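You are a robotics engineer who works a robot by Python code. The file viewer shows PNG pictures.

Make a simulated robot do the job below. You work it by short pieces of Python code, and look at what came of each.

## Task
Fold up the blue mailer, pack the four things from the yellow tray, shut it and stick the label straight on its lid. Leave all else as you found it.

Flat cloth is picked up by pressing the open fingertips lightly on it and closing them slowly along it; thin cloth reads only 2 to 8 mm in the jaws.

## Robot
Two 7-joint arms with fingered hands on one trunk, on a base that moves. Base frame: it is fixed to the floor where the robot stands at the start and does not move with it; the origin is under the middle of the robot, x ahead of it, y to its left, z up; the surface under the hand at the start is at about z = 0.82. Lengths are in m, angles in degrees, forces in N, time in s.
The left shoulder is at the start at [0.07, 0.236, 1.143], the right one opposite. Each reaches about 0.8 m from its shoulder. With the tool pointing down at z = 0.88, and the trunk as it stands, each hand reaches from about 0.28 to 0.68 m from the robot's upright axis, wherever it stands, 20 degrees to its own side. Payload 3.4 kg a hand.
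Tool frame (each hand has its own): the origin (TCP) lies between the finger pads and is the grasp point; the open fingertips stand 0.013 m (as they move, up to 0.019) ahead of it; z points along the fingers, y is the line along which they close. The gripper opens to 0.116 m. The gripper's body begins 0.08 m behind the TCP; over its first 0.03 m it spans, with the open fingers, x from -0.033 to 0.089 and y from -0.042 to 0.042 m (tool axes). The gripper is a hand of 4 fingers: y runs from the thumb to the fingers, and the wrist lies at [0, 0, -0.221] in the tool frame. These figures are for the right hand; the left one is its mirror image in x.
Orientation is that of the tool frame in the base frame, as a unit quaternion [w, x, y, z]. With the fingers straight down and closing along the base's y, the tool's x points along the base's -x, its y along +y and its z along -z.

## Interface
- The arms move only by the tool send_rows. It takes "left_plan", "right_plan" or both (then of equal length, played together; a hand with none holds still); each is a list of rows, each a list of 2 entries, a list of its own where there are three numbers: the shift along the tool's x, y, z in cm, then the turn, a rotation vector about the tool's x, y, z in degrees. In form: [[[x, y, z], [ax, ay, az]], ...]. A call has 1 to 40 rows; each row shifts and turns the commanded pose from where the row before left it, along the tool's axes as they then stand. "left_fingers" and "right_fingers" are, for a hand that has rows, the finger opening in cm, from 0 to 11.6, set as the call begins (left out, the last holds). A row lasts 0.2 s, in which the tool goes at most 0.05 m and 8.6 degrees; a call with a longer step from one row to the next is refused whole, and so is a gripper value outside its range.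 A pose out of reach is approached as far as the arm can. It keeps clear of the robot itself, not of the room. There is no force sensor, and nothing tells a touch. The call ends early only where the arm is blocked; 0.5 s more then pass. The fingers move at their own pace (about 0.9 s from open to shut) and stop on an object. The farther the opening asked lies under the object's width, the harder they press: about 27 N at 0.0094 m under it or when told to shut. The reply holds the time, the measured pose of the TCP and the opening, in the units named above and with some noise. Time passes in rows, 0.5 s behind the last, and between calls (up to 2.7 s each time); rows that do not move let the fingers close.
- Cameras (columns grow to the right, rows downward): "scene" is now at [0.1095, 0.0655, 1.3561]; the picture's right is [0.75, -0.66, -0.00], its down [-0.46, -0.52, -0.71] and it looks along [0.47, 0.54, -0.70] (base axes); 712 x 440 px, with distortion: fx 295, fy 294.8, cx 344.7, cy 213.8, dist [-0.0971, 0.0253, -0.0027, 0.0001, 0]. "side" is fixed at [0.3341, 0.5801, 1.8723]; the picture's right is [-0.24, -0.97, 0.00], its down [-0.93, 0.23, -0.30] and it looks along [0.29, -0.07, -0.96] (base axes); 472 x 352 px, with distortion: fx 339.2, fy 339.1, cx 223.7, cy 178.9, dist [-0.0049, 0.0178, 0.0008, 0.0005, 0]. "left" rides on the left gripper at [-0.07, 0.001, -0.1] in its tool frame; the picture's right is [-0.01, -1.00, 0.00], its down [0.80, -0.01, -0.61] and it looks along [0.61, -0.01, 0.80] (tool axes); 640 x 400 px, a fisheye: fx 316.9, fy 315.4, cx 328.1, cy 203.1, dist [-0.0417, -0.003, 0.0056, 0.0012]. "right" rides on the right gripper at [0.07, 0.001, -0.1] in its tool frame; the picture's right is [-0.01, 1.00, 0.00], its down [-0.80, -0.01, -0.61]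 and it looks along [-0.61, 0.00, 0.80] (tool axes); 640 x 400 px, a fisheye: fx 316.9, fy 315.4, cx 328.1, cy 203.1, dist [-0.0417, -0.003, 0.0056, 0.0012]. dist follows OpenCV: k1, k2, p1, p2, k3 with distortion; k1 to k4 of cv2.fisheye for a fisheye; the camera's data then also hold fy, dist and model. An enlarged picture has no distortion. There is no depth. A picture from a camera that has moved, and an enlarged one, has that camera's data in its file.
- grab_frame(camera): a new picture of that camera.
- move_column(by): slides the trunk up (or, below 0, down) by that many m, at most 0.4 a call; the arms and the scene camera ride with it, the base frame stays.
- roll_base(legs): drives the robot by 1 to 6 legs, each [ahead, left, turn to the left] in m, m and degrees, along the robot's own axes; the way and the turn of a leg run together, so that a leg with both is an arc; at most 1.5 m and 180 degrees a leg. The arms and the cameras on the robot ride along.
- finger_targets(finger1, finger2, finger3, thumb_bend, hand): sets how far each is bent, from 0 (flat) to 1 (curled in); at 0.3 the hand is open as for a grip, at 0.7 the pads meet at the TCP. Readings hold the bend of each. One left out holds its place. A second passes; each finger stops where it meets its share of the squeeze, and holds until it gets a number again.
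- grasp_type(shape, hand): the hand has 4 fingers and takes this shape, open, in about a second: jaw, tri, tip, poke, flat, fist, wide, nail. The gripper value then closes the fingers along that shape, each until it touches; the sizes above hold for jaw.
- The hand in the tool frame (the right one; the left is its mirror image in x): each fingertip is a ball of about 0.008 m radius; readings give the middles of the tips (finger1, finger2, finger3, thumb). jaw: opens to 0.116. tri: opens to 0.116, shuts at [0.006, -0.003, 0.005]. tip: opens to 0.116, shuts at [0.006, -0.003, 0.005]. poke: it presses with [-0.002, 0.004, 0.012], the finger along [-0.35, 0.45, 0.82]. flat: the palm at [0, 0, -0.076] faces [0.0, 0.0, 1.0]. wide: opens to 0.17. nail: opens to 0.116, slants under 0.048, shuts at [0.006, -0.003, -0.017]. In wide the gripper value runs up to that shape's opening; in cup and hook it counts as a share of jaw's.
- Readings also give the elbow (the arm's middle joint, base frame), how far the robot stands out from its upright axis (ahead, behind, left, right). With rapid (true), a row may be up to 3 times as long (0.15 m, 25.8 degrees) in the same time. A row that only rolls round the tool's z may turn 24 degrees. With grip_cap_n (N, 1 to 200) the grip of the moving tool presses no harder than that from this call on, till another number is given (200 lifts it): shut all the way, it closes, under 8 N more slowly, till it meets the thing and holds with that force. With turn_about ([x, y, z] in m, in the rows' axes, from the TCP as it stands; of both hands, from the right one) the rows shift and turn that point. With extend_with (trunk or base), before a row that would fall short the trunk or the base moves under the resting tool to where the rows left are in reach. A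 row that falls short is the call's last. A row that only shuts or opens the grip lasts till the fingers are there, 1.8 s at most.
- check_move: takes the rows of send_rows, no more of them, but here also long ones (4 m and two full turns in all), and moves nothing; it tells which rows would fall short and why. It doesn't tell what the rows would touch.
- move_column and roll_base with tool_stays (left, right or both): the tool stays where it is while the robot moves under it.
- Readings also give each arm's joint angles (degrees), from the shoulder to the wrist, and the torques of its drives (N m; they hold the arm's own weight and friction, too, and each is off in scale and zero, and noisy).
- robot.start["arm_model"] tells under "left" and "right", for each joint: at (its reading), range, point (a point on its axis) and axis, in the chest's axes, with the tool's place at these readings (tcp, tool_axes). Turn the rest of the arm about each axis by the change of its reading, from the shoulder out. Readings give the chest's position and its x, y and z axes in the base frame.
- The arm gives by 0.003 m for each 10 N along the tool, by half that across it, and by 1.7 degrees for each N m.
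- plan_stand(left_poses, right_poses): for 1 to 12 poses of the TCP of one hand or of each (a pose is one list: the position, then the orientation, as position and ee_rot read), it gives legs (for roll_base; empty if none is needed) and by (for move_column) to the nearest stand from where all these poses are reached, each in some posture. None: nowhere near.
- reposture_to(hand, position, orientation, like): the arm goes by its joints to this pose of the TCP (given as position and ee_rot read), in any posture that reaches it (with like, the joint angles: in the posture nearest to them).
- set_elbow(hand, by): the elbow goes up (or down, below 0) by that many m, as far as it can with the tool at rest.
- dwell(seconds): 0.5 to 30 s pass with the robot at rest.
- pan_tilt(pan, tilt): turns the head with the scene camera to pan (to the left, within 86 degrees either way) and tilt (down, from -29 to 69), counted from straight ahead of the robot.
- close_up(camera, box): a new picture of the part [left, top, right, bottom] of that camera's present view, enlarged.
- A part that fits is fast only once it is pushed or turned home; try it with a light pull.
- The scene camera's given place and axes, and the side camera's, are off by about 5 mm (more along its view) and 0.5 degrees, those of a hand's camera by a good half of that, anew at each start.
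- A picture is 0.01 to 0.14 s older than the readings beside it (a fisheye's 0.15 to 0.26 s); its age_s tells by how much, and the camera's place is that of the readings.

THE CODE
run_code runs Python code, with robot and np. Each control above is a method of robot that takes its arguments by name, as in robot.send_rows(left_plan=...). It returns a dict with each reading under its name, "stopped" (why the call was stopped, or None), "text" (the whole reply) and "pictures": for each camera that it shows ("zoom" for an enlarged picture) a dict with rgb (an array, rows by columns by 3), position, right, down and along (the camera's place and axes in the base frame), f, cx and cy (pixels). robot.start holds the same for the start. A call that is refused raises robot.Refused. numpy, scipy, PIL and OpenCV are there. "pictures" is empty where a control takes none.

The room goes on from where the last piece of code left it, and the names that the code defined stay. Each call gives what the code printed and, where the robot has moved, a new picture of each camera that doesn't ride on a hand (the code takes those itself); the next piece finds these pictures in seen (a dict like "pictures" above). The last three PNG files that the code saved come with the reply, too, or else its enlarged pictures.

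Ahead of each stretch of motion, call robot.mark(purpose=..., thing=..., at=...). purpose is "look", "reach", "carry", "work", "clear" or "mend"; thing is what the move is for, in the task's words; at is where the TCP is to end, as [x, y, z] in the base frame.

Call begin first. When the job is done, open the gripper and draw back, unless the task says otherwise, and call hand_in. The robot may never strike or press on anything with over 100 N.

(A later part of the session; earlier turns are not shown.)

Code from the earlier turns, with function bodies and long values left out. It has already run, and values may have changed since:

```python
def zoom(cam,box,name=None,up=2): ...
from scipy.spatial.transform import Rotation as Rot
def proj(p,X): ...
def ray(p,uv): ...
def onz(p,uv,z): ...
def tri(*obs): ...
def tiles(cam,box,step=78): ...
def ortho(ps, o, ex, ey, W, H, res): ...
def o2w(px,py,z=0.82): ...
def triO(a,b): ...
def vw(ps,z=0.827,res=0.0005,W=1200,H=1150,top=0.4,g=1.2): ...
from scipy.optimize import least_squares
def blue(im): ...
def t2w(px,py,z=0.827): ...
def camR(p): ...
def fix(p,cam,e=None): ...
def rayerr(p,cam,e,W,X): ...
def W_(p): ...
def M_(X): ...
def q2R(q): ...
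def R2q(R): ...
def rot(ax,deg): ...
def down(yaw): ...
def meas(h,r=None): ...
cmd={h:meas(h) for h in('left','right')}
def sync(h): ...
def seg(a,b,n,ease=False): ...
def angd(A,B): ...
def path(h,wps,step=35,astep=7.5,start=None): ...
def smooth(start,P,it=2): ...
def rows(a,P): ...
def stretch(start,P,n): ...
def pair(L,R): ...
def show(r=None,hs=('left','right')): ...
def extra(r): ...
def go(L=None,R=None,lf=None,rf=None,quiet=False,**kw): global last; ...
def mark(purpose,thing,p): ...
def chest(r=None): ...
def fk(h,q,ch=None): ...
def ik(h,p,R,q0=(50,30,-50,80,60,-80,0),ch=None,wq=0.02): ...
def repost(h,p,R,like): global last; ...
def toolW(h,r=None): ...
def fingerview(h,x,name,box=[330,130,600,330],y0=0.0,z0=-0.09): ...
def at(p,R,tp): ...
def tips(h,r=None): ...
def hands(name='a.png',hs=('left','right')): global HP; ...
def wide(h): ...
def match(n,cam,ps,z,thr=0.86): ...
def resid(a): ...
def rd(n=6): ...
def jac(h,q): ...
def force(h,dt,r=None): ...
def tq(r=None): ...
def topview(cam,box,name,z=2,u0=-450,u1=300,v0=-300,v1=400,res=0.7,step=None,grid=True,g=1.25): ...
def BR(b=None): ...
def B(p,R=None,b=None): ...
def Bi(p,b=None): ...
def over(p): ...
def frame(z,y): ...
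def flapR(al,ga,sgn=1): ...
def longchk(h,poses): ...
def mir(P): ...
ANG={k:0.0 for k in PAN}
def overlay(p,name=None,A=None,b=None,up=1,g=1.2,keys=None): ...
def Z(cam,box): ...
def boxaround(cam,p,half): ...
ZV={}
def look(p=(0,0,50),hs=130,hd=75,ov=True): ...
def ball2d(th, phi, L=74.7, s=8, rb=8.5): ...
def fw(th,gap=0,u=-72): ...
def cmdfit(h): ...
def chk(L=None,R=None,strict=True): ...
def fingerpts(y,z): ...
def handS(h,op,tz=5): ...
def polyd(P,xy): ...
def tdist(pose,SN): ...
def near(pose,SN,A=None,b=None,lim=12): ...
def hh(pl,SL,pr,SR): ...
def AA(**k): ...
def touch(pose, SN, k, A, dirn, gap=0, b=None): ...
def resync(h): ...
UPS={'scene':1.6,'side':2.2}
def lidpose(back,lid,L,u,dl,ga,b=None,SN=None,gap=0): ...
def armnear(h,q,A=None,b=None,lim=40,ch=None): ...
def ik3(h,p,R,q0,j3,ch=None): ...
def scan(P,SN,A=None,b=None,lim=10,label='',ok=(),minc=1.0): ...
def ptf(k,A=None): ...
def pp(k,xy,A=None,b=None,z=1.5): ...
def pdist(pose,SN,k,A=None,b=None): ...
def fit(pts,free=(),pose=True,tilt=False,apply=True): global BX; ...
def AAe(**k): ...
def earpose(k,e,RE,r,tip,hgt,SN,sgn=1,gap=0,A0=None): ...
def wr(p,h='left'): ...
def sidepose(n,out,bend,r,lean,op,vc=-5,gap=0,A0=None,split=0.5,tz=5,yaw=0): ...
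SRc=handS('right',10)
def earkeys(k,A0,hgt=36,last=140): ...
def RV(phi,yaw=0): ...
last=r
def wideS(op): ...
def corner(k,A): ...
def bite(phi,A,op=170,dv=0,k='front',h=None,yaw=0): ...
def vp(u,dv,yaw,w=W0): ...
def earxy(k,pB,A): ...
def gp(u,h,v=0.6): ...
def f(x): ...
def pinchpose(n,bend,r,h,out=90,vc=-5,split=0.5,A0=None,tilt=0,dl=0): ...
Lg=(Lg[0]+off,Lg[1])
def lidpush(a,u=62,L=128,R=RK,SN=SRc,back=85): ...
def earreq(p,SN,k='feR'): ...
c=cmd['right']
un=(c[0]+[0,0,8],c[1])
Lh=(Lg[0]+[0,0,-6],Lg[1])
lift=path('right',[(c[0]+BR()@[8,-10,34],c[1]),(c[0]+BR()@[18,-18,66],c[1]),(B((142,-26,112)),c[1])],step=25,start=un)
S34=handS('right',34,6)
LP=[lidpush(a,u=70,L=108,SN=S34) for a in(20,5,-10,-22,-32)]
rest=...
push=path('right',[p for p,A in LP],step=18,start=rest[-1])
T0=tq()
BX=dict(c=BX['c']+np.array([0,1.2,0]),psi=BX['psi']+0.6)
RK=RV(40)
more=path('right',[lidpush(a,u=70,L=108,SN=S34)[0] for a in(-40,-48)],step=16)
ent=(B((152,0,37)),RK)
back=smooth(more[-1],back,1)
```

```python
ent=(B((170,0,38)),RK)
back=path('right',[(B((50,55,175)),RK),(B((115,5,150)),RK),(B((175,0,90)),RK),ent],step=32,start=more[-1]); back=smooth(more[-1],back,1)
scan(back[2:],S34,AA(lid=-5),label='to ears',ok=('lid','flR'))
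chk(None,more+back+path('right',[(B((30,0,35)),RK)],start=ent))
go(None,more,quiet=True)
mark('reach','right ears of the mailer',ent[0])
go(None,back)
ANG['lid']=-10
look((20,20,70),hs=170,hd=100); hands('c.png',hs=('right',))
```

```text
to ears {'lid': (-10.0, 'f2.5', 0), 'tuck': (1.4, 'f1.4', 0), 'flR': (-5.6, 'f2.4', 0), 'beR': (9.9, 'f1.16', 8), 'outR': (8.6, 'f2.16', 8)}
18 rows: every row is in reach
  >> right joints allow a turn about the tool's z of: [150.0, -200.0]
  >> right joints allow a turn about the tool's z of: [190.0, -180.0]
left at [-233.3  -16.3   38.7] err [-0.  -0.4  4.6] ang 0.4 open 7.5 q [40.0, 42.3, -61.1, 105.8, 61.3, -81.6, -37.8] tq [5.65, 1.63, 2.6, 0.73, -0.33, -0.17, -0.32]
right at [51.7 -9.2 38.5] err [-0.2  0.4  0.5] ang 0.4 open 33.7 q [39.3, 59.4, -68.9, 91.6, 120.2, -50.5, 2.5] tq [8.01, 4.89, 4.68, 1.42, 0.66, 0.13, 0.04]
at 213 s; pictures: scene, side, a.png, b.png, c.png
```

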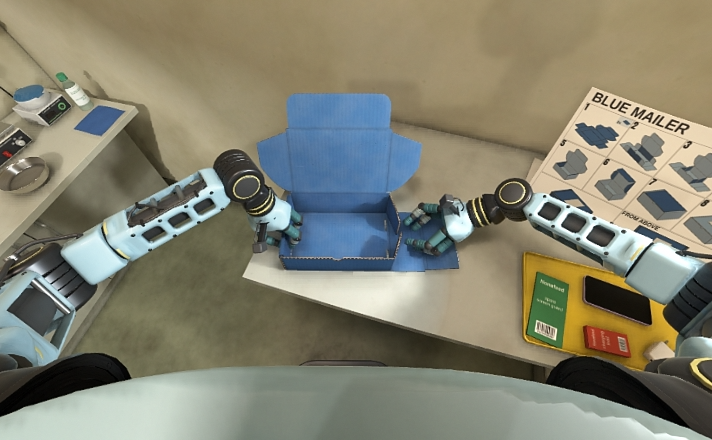

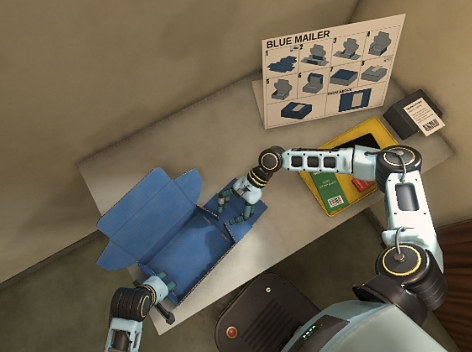

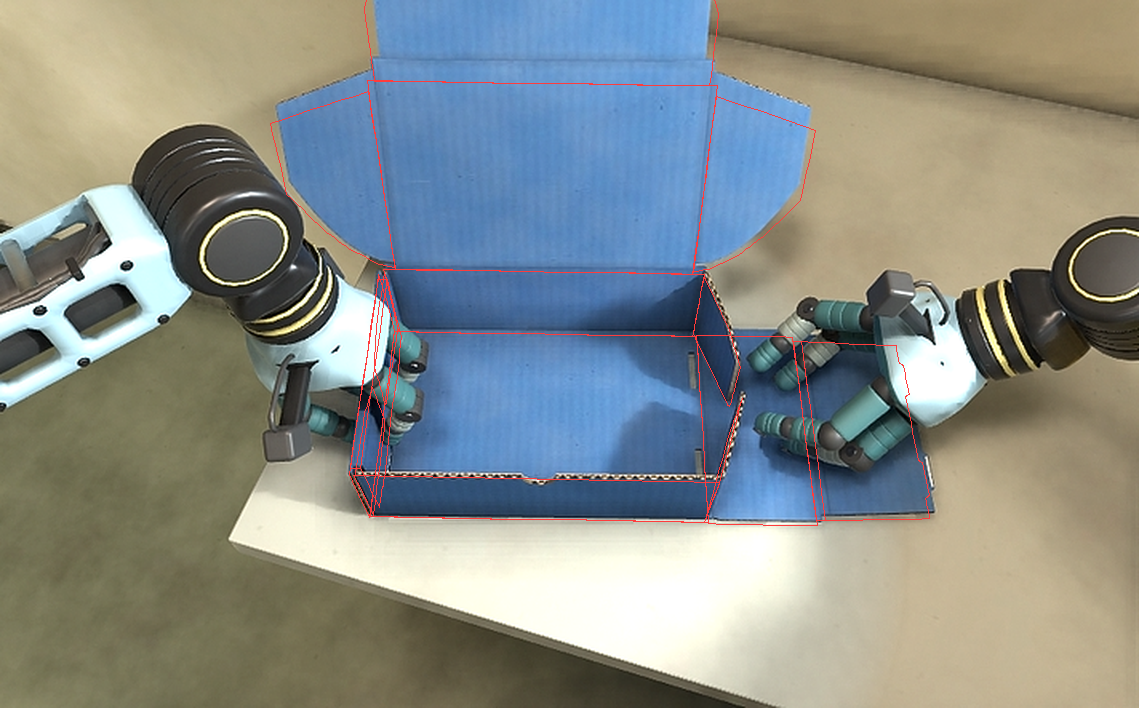

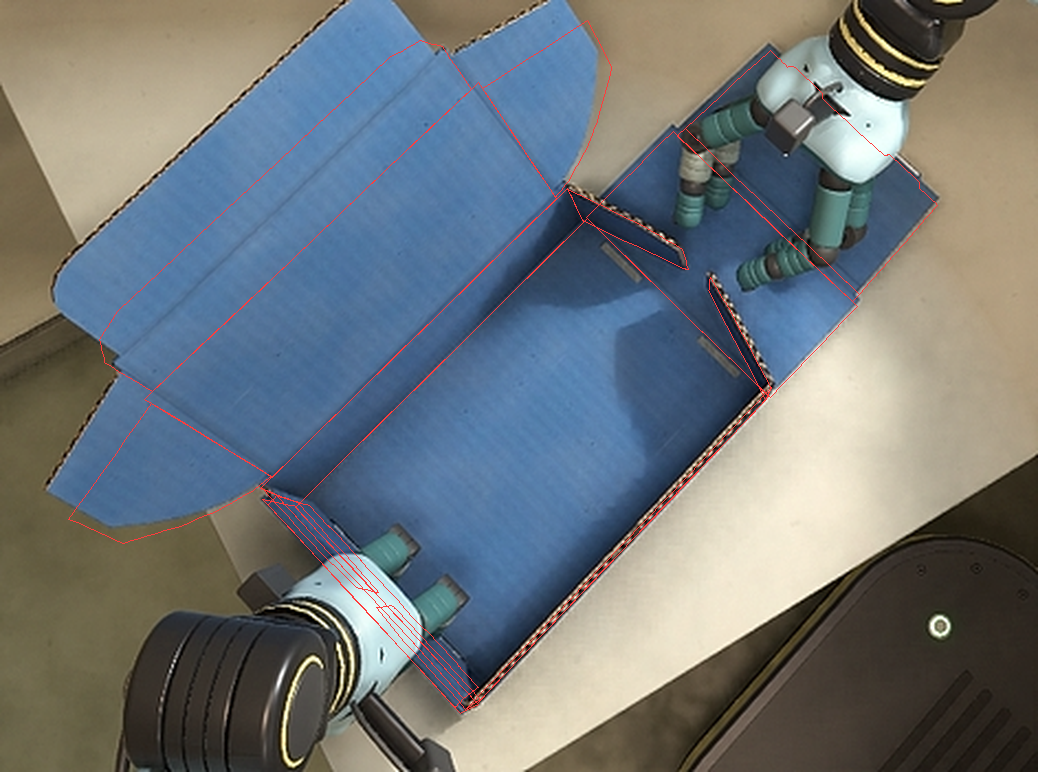

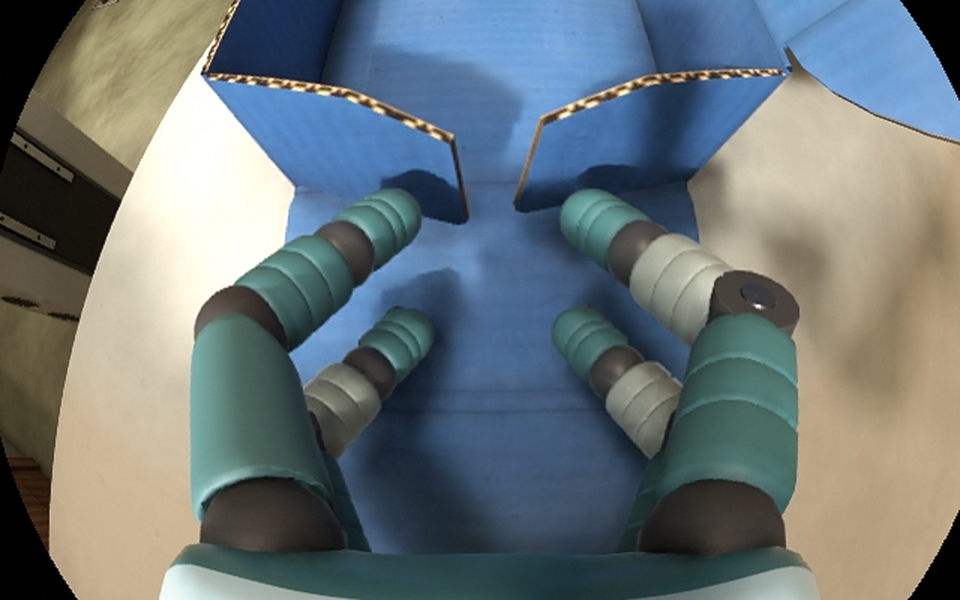

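```python
ANG.update(lid=-22)
deep=(B((36,0.5,37)),RK)
mark('work','right ears of the mailer',deep[0])
go(None,path('right',[deep],step=19),quiet=True)
go(None,[deep],rf=68)
print([np.round(Bi(x),1) for x in tips('right')])
look((20,20,70),hs=150,hd=85,ov=False)
```

```text
>> right joints allow a turn about the tool's z of: [180.0, -190.0]
  >> right joints allow a turn about the tool's z of: [180.0, -190.0]
left at [-233.6  -16.3   38.7] err [-0.3 -0.4  4.6] ang 0.5 open 7.1 q [40.1, 42.3, -61.1, 105.8, 61.4, -81.7, -37.9] tq [5.61, 2.17, 2.64, 1.09, -0.42, -0.18, -0.21]
right at [-82.4  -4.9  38.6] err [-0.4  0.9  1.6] ang 0.3 open 70.6 q [45.8, 43.5, -77.1, 93.4, 103.5, -40.7, 24.8] tq [9.43, 1.24, 4.96, 2.46, 0.59, 0.29, 0.05]
[array([20.1, 43.9, 50. ]), array([43.9, 49.6, 21.1]), array([ 44.6, -46.7,  21.7]), array([ 19.4, -40.8,  50.3])]
at 217 s; pictures: scene, side, a.png, b.png
```

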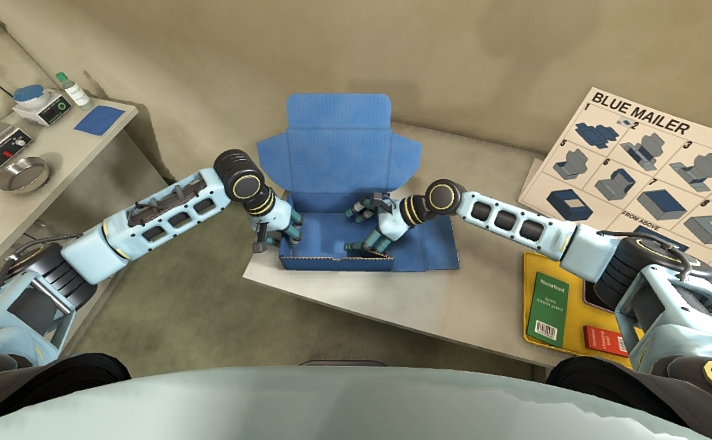

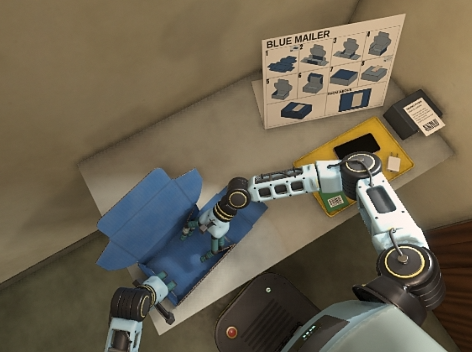

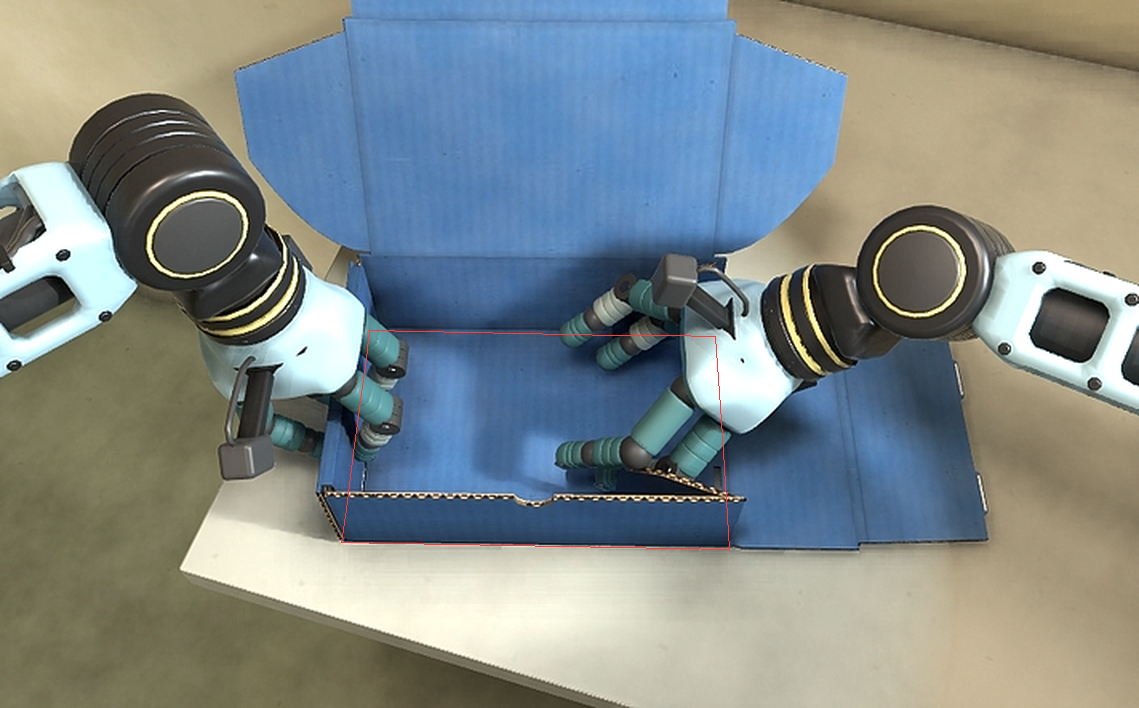

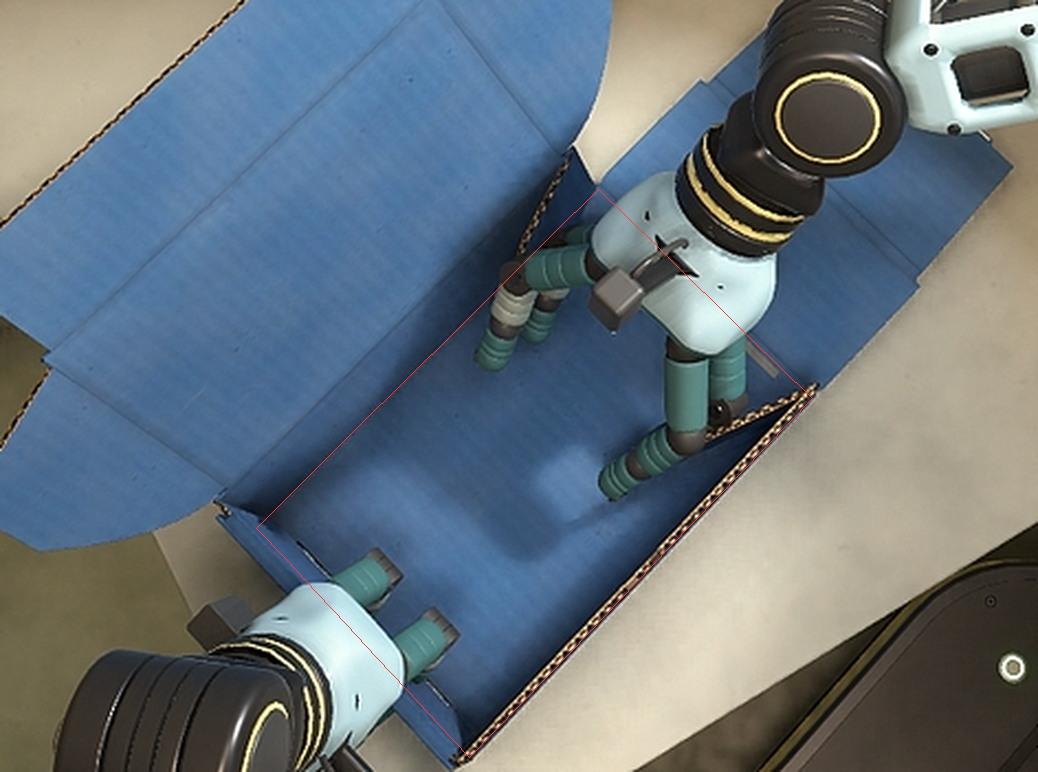

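```python
out=(B((185,0,52)),RK)
mark('clear','right ears of the mailer',out[0])
P=path('right',[(B((60,0.5,37)),RK,12),(B((150,0,40)),RK),out],step=30)
go(None,P,rf=30)
look((20,20,50),hs=150,hd=85); hands('c.png')
```

```text
>> right joints allow a turn about the tool's z of: [180.0, -180.0]
left at [-233.4  -17.6   39.9] err [-0.  -1.7  5.8] ang 0.3 open 7.1 q [40.2, 42.2, -61.2, 105.7, 61.7, -81.8, -38.5] tq [6.09, 2.91, 3.43, 0.57, -0.65, -0.01, 0.12]
right at [67.1 -7.1 53. ] err [0.3 2.7 1. ] ang 0.3 open 29.4 q [39.8, 62.1, -67.7, 93.0, 121.5, -52.3, 2.6] tq [7.5, 3.83, 5.5, 1.0, 0.77, -0.03, -0.01]
at 219 s; pictures: scene, side, a.png, b.png, c.png
```

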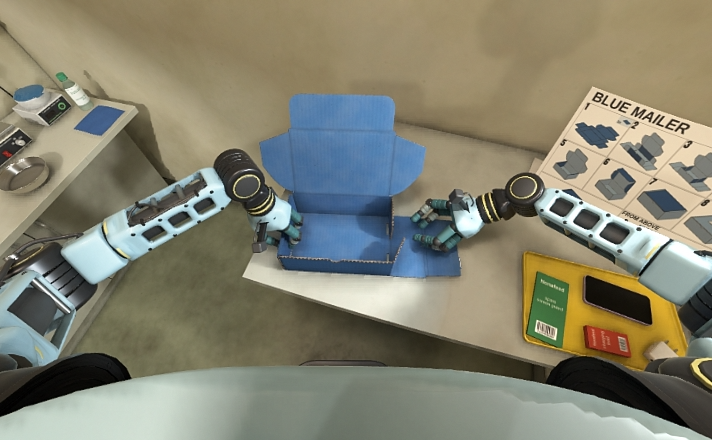

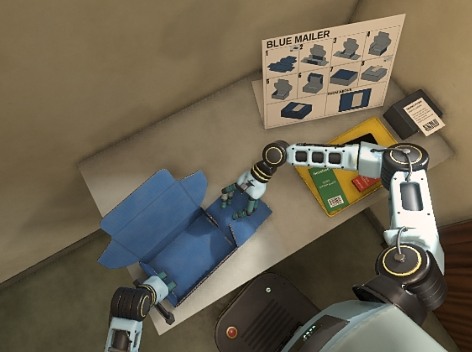

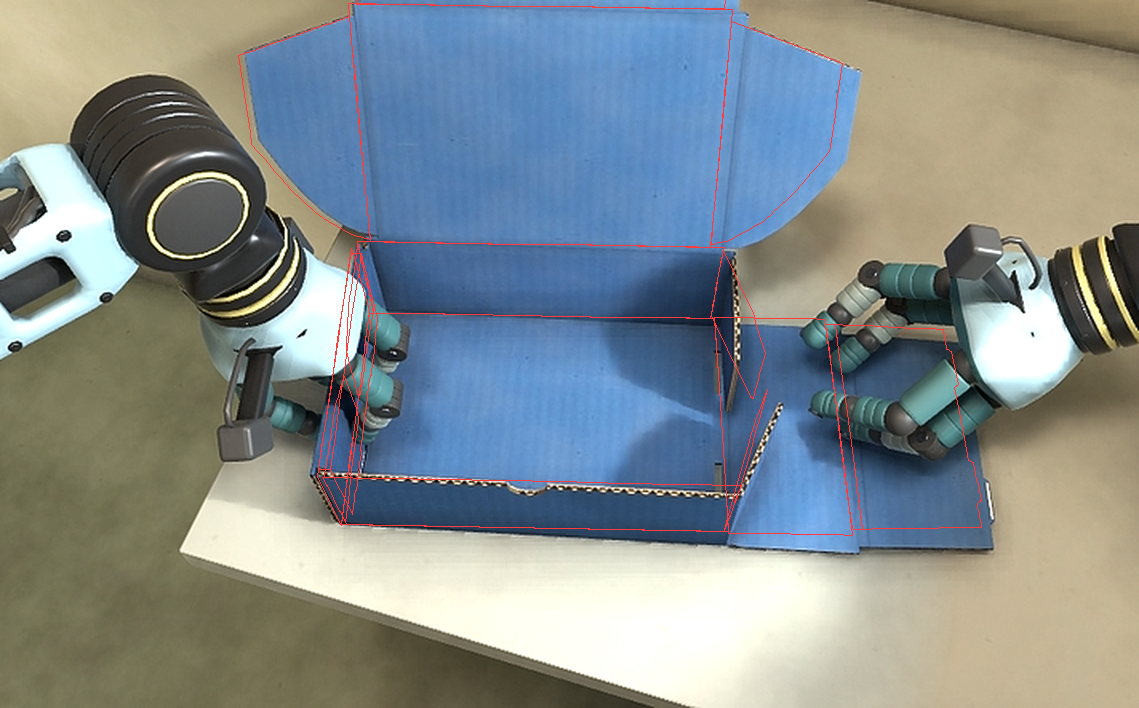

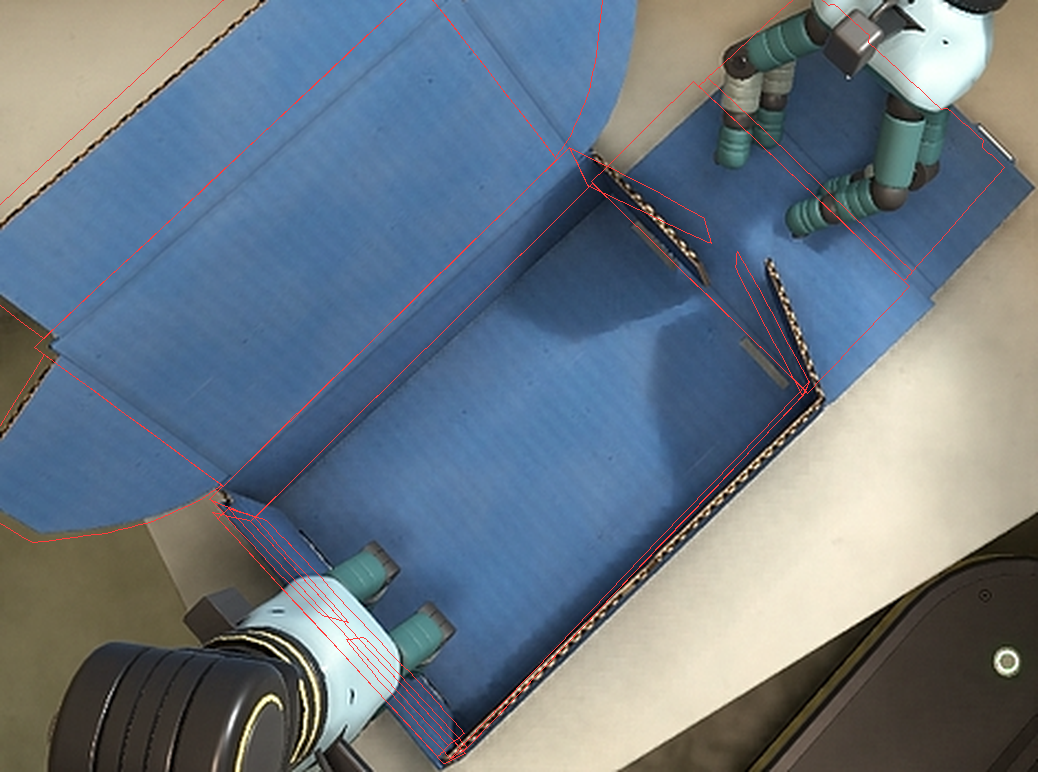

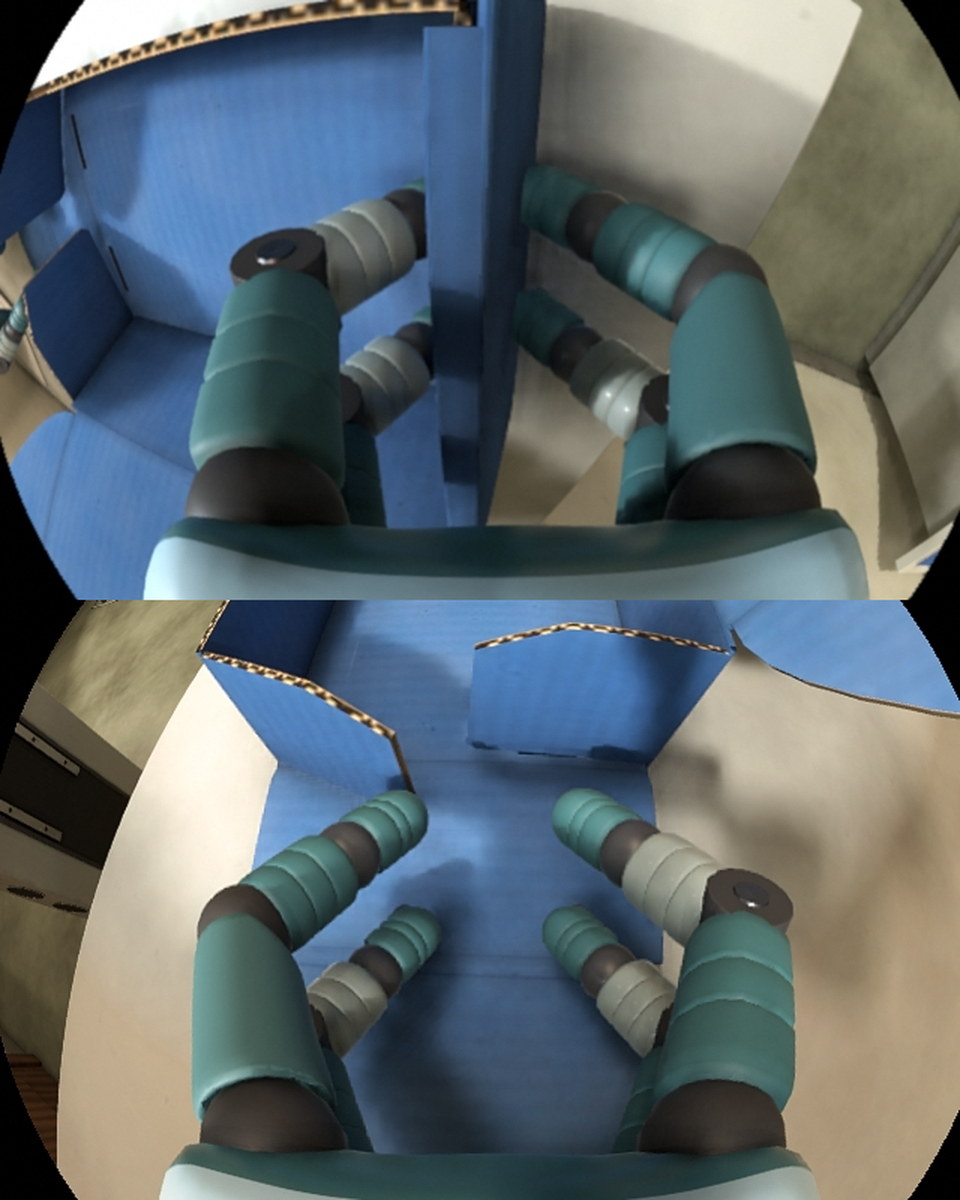

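```python
ANG.update(feR=68,beR=92)
fit([('side','front',(115,-150.7),(822,399)),('side','front',(-115,-150.7),(447,762)),('scene','front',(115,-150.7),(739,495)),('scene','front',(-115,-150.7),(317,474)),('scene','back',(115,151.2),(735,253)),('side','back',(115,151.2),(593,155)),('side','back',(-115,151.2),(222,492)),
 ('side','inR',(272.2,-70.4),(1034,187)),('scene','inR',(272.2,-70.4),(993,549)),('side','outR',(193,-77),(934,301)),('scene','outR',(193,-77),(858,553)),('side','base',(111.5,-25),(743,340)),('side','base',(111.5,-56),(786,386)),('side','base',(111.5,56),(636,224)),
 ('side','feR',(186.6,-133),(770,260)),('scene','feR',(186.6,-133),(780,405)),('side','beR',(186.6,83),(707,283)),('scene','flR',(172,270),(861,70)),('scene','flL',(-172,270),(245,52))],free=['front','back','feR','beR','lid'])
RE=BR()@rot('v',52)@down(180)
def st(u,v=-29,h=42): return (B((u,v,h)),RE)
for u in(150,120,100,80,72,66):
    e=earreq(st(u),SRc); print(u,e,near(st(u),SRc,AA(feR=e or ANG['feR']),lim=12))
```

```text
c [-115.2  -12.5    0. ] psi -3.2 {'front': 90.9, 'back': 83.4, 'feR': 67.8, 'beR': 88.0, 'lid': -19.9} res [3.  2.4 3.2 4.7 3.4 2.7 0.7 3.2 3.4 2.7 2.  0.6 0.5 2.2 2.8 2.  0.9 4.
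 4. ]
150 None {'feR': (-8.3, 'f2.14')}
120 124 {'feR': (-0.0, 'f1.16'), 'beR': (9.8, 'f3.16')}
100 149 {'feR': (-0.0, 'f1.16'), 'beR': (8.6, 'f3.13')}
80 159 {'feR': (-0.9, 'f1.16'), 'beR': (8.0, 'f3.9')}
72 162 {'feR': (-0.6, 'f1.16'), 'beR': (7.7, 'f3.6')}
66 164 {'feR': (-0.1, 'f1.16'), 'beR': (7.1, 'f3.6')}
at 219 s; pictures: none, as the robot has not moved
```

```python
def BR(b=None):
    b=b or BX; return rot('w',b['psi'])@rot('v',-b.get('th',0))@rot('u',b.get('ph',0))
def tilted(b,th):   # tip about the left bottom edge (th>0 lifts the right end)
    e=B((-119.5,0,0),b=b); n=dict(b); n['th']=th; n['c']=e-BR(n)@np.array([-119.5,0,0]); return n
def fit(pts,free=(),pose=True,tilt=False,apply=True):
    global BX
    def unpack(x):
        b=dict(BX)
        if pose:
            b['c']=BX['c']+np.array([x[0],x[1],0]); b['psi']=BX['psi']+x[2]
            if tilt: b=tilted(b,BX.get('th',0)+x[3])
        A=dict(ANG)
        for i,k in enumerate(free): A[k]=ANG[k]+x[4+i]
        return b,A
    def f(x):
        b,A=unpack(x); o=[]
        for cam,k,xy,px in pts:
            p=ZV[cam]; up=UPS.get(cam,1); X=W_(pp(k,xy,A,b,z=3 if k=='base' else 1.5)); oo,d=ray(p,(np.array(px)+0.5)/up-0.5)
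            o.append(np.cross(d,X-oo)*1000)
        return np.r_[np.concatenate(o),0.01*x]
    s=least_squares(f,np.zeros(4+len(free)),loss='soft_l1'); b,A=unpack(s.x)
    print('c',np.round(b['c'],1),'psi %.1f th %.1f'%(b['psi'],b.get('th',0)),{k:round(float(A[k]),1) for k in free},'res',np.round(np.linalg.norm(f(s.x)[:3*len(pts)].reshape(-1,3),axis=1),1))
    if apply: BX=b; ANG.update(A)
pts=[('side','front',(115,-150.7),(822,399)),('side','front',(-115,-150.7),(447,762)),('scene','front',(115,-150.7),(739,495)),('scene','front',(-115,-150.7),(317,474)),('scene','back',(115,151.2),(735,253)),('side','back',(115,151.2),(593,155)),('side','back',(-115,151.2),(222,492)),
 ('side','inR',(272.2,-70.4),(1034,187)),('scene','inR',(272.2,-70.4),(993,549)),('side','outR',(193,-77),(934,301)),('scene','outR',(193,-77),(858,553)),('side','base',(111.5,-25),(743,340)),('side','base',(111.5,-56),(786,386)),('side','base',(111.5,56),(636,224)),
 ('side','feR',(186.6,-133),(770,260)),('scene','feR',(186.6,-133),(780,405)),('side','beR',(186.6,83),(707,283)),('scene','flR',(172,270),(861,70)),('scene','flL',(-172,270),(245,52))]
fit(pts,free=['front','back','feR','beR','lid'],tilt=True)
print(last['left_fingertips'],[np.round(Bi(x),1) for x in tips('left')])
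```

```text
c [-114.6  -11.3    3.8] psi -4.1 th 1.8 {'front': 89.6, 'back': 85.5, 'feR': 67.4, 'beR': 88.6, 'lid': -21.5} res [0.2 1.1 1.2 1.6 1.5 1.2 1.5 0.4 0.9 1.7 0.7 0.2 0.3 1.3 1.5 1.3 1.4 2.1
 2.3]
[[-0.0186, 0.0092, 0.0047], [0.0195, 0.0092, 0.005], [0.0187, -0.0093, 0.0026], [-0.0178, -0.0101, 0.0039]] [array([-106.3,  -33.1,   36.8]), array([-107.6,    5.1,   36.5]), array([-126.1,    3.6,   35.7]), array([-125.5,  -32.9,   34.2])]
at 219 s; pictures: none, as the robot has not moved
```

```python
RE=BR()@rot('v',52)@down(180)
def st(u,v=-29,h=42): return (B((u,v,h)),RE)
P0=path('right',[st(178,-29,47)],astep=8.4)
Pin=path('right',[st(150),st(76)],step=17,start=P0[-1]); Pout=path('right',[st(150),st(185,-25,50)],step=22,start=Pin[-1])
scan(P0[:3],S34,ANG,label='roll a'); scan(P0,SRc,ANG,label='roll'); scan(Pin,SRc,AA(feR=165),label='in',ok=('feR',))
chk(None,P0+Pin+Pout)
mark('mend','front right ear of the mailer',Pin[-1][0])
go(None,P0+Pin+Pout,rf=10)
look((20,0,50),hs=150,hd=85)
```

```text
roll a {'outR': (7.2, 'f3.16', 2), 'spR': (7.2, 'f3.16', 2), 'inR': (8.1, 'f3.16', 2)}
roll {}
in {'beR': (7.2, 'f3.8', 6), 'feR': (4.7, 'f1.16', 6)}
24 rows: every row is in reach
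  >> right joints allow a turn about the tool's z of: [260.0, -90.0]
left at [-233.6  -17.2   39.8] err [-0.3 -1.3  5.7] ang 0.4 open 6.6 q [40.1, 42.2, -61.2, 105.5, 61.5, -81.6, -38.5] tq [5.62, 2.04, 2.6, 0.84, -0.48, -0.12, 0.09]
right at [ 66.3 -47.6  59.7] err [-0.1  1.7 -0.1] ang 0.5 open 8.9 q [27.8, 69.1, -59.0, 104.6, 118.5, -47.1, -83.5] tq [6.71, 5.24, 4.71, 1.35, 0.62, 0.03, 0.07]
at 225 s; pictures: scene, side, a.png, b.png
```

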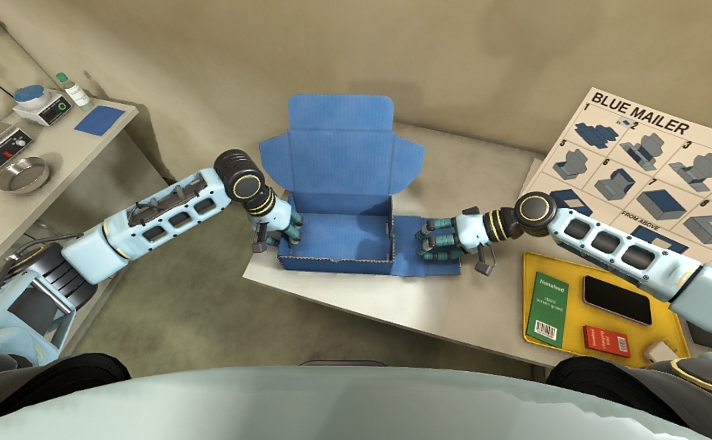

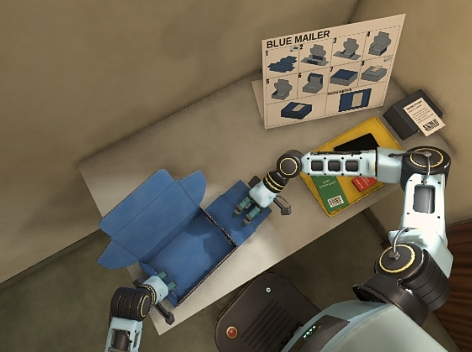

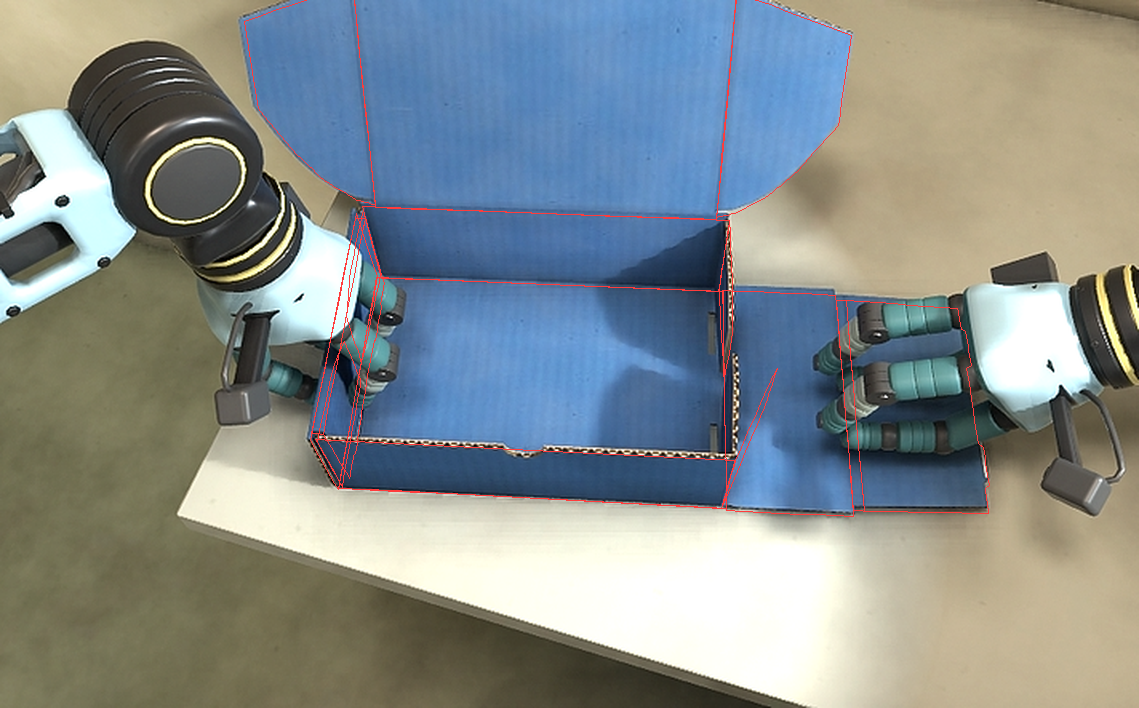

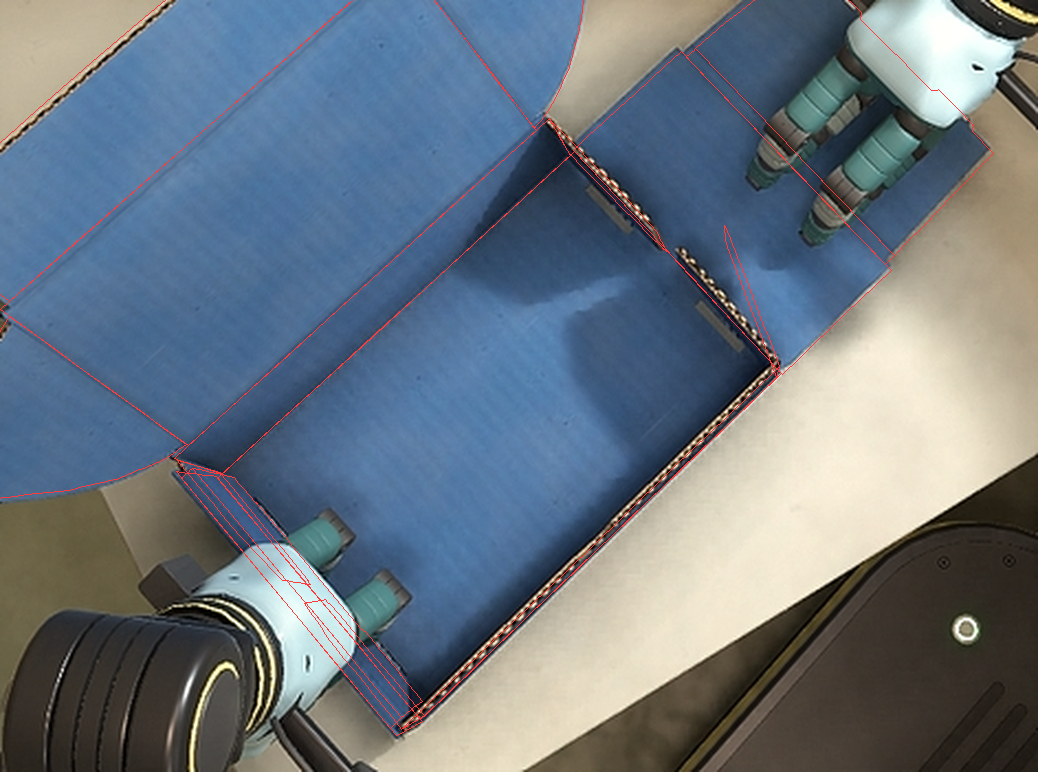

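```python
ANG.update(feR=88,beR=88)
fit([('side','front',(115,-150.7),(776,364)),('side','front',(-115,-150.7),(403,730)),('scene','front',(115,-150.7),(734,456)),('scene','front',(-115,-150.7),(313,437)),('scene','back',(115,151.2),(728,214)),('side','back',(115,151.2),(548,119)),('side','back',(-115,151.2),(175,457)),
 ('side','inR',(272.2,-70.4),(990,148)),('scene','inR',(272.2,-70.4),(988,509)),('side','outR',(193,-77),(889,265)),('scene','outR',(193,-77),(853,513)),('side','base',(111.5,-25),(699,304)),('side','base',(111.5,-56),(741,349)),('side','base',(111.5,56),(590,187)),('side','outR',(193,77),(679,47)),('scene','outR',(193,77),(834,289))],free=['front','back'],tilt=True)
BXa=dict(BX); Lc=cmd['left']; FL=tilted(BXa,0)
def ltilt(th):
    b=tilted(BXa,th); D=BR(b)@BR(BXa).T; e=B((-119.5,0,0),b=BXa); return (e+D@(Lc[0]-e),D@Lc[1])
def rkey(th,out,bend,r,lean,op=64,gap=0):
    global BX
    BX=tilted(BXa,th); p,A=sidepose('R',out,bend,r,lean+th,op,vc=-3,gap=gap); n=near(p,handS('right',op),A,lim=9); BX=BXa
    return p,A,n
keys=[(15,0,0,54,58),(12,10,5,54,58),(8,22,12,54,58),(4,34,18,54,57),(0,46,24,54,55),(0,62,30,53,50),(0,78,38,52,44),(0,89,48,51,38),(0,90,65,50,33),(0,90,82,49,29),(0,90,98,48,26)]
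RKEY=[]
for k in keys:
    p,A,n=rkey(*k); RKEY.append((p,A,k[0])); print(k,np.round(Bi(p[0],FL),1),n)
print(np.round(Bi(cmd['right'][0],FL),1))
```

```text
c [-114.7  -10.     4.8] psi -3.9 th 2.3 {'front': 89.5, 'back': 85.8} res [0.3 1.8 0.5 1.5 1.6 1.6 1.8 0.7 1.3 0.9 1.  0.6 0.2 1.1 1.  1.5]
(15, 0, 0, 54, 58) [272.3  -3.   42. ] {'inR': (0.0, 'f2.10'), 'table': (-2.5, 'f3.16')}
(12, 10, 5, 54, 58) [270.   -3.   57.9] {'inR': (0.0, 'f1.11')}
(8, 22, 12, 54, 58) [259.7  -3.   71.2] {'inR': (0.0, 'f1.12')}
(4, 34, 18, 54, 57) [244.8  -3.   77.5] {'inR': (0.0, 'f1.16')}
(0, 46, 24, 54, 55) [227.9  -3.   78.5] {'inR': (0.0, 'f2.16')}
(0, 62, 30, 53, 50) [191.8  -3.   99.8] {'inR': (0.0, 'f1.16')}
(0, 78, 38, 52, 44) [150.8  -3.  107.9] {'inR': (0.0, 'f1.16')}
(0, 89, 48, 51, 38) [120.6  -3.  103.4] {'inR': (0.0, 'f1.16')}
(0, 90, 65, 50, 33) [109.5  -3.   94.1] {'inR': (0.0, 'f1.16')}
(0, 90, 82, 49, 29) [104.   -3.   82.5] {'inR': (0.0, 'f1.16')}
(0, 90, 98, 48, 26) [102.5  -3.   70.4] {'outR': (8.7, 'th.16'), 'inR': (0.0, 'f2.16')}
[183.4 -26.9  59.8]
at 225 s; pictures: none, as the robot has not moved
```

```python
keys=[(16.5,0,0,56,58),(13,9,5,55,58),(9,20,11,54,58),(4.5,33,18,54,57),(0,46,24,54,55),(0,62,30,53,50),(0,78,38,52,44),(0,89,48,51,38),(0,90,65,50,33),(0,90,82,49,29),(0,90,98,48,26)]
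RKEY=[(*rkey(*k)[:2],k[0]) for k in keys]
p0,A0r,n=rkey(*keys[0],gap=2); print(np.round(Bi(p0[0],FL),1),n)
S64=handS('right',64)
outp=(B((322,-3,74),b=FL),p0[1]); low=(B((318,-3,Bi(p0[0],FL)[2]),b=FL),p0[1])
P1=path('right',[(B((215,-20,78),b=FL),cmd['right'][1]),outp],step=34); scan(P1,S64,ANG,label='out')
P2=path('right',[low],step=6,start=outp)
Lt=[ltilt(t) for t in np.linspace(2.3,16.5,7)[1:]]
for t,p in zip(np.linspace(2.3,16.5,7)[1:],stretch(outp,P2,6)): print(round(t,1),near(p,S64,ANG,tilted(BXa,t),lim=16))
P3=path('right',[p0],step=14,start=low); scan(P3,S64,ANG,tilted(BXa,16.5),label='in')
chk([Lc]*len(P1)+Lt,P1+stretch(outp,P2,6))
mark('reach','right side flap of the mailer',p0[0])
go(None,P1,rf=64,quiet=True)
go(Lt,stretch(outp,P2,6))
BX=tilted(BXa,16.5)
look((90,0,30),hs=170,hd=100); hands('c.png',hs=('right',))
```

```text
[272.3  -3.   52. ] {'inR': (2.0, 'f2.10'), 'table': (7.4, 'f3.16')}
out {}
4.7 {}
7.0 {}
9.4 {}
11.8 {'table': (14.8, 'th.16')}
14.1 {'table': (11.1, 'th.16')}
16.5 {'table': (7.4, 'th.16')}
in {'table': (7.4, 'f3.16', 0), 'inR': (2.0, 'f2.10', 3)}
12 rows: every row is in reach
  >> right joints allow a turn about the tool's z of: [290.0, -60.0]
  >> left joints allow a turn about the tool's z of: [120.0, -260.0]
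  >> right joints allow a turn about the tool's z of: [290.0, -60.0]
left at [-243.4  -16.1   39.3] err [-1.7 -0.8  5.9] ang 0.3 open 6.5 q [33.5, 48.7, -54.5, 103.6, 74.9, -70.0, -51.4] tq [5.78, 2.68, 3.61, 1.18, -0.37, 0.36, -0.04]
right at [200.1 -33.8  52. ] err [-2.3  0.8 -0. ] ang 0.2 open 63.8 q [22.3, 68.8, -49.9, 76.3, 138.7, -70.1, -112.1] tq [6.11, 8.35, 4.72, 0.36, 0.78, -0.21, 0.08]
at 229 s; pictures: scene, side, a.png, b.png, c.png
```

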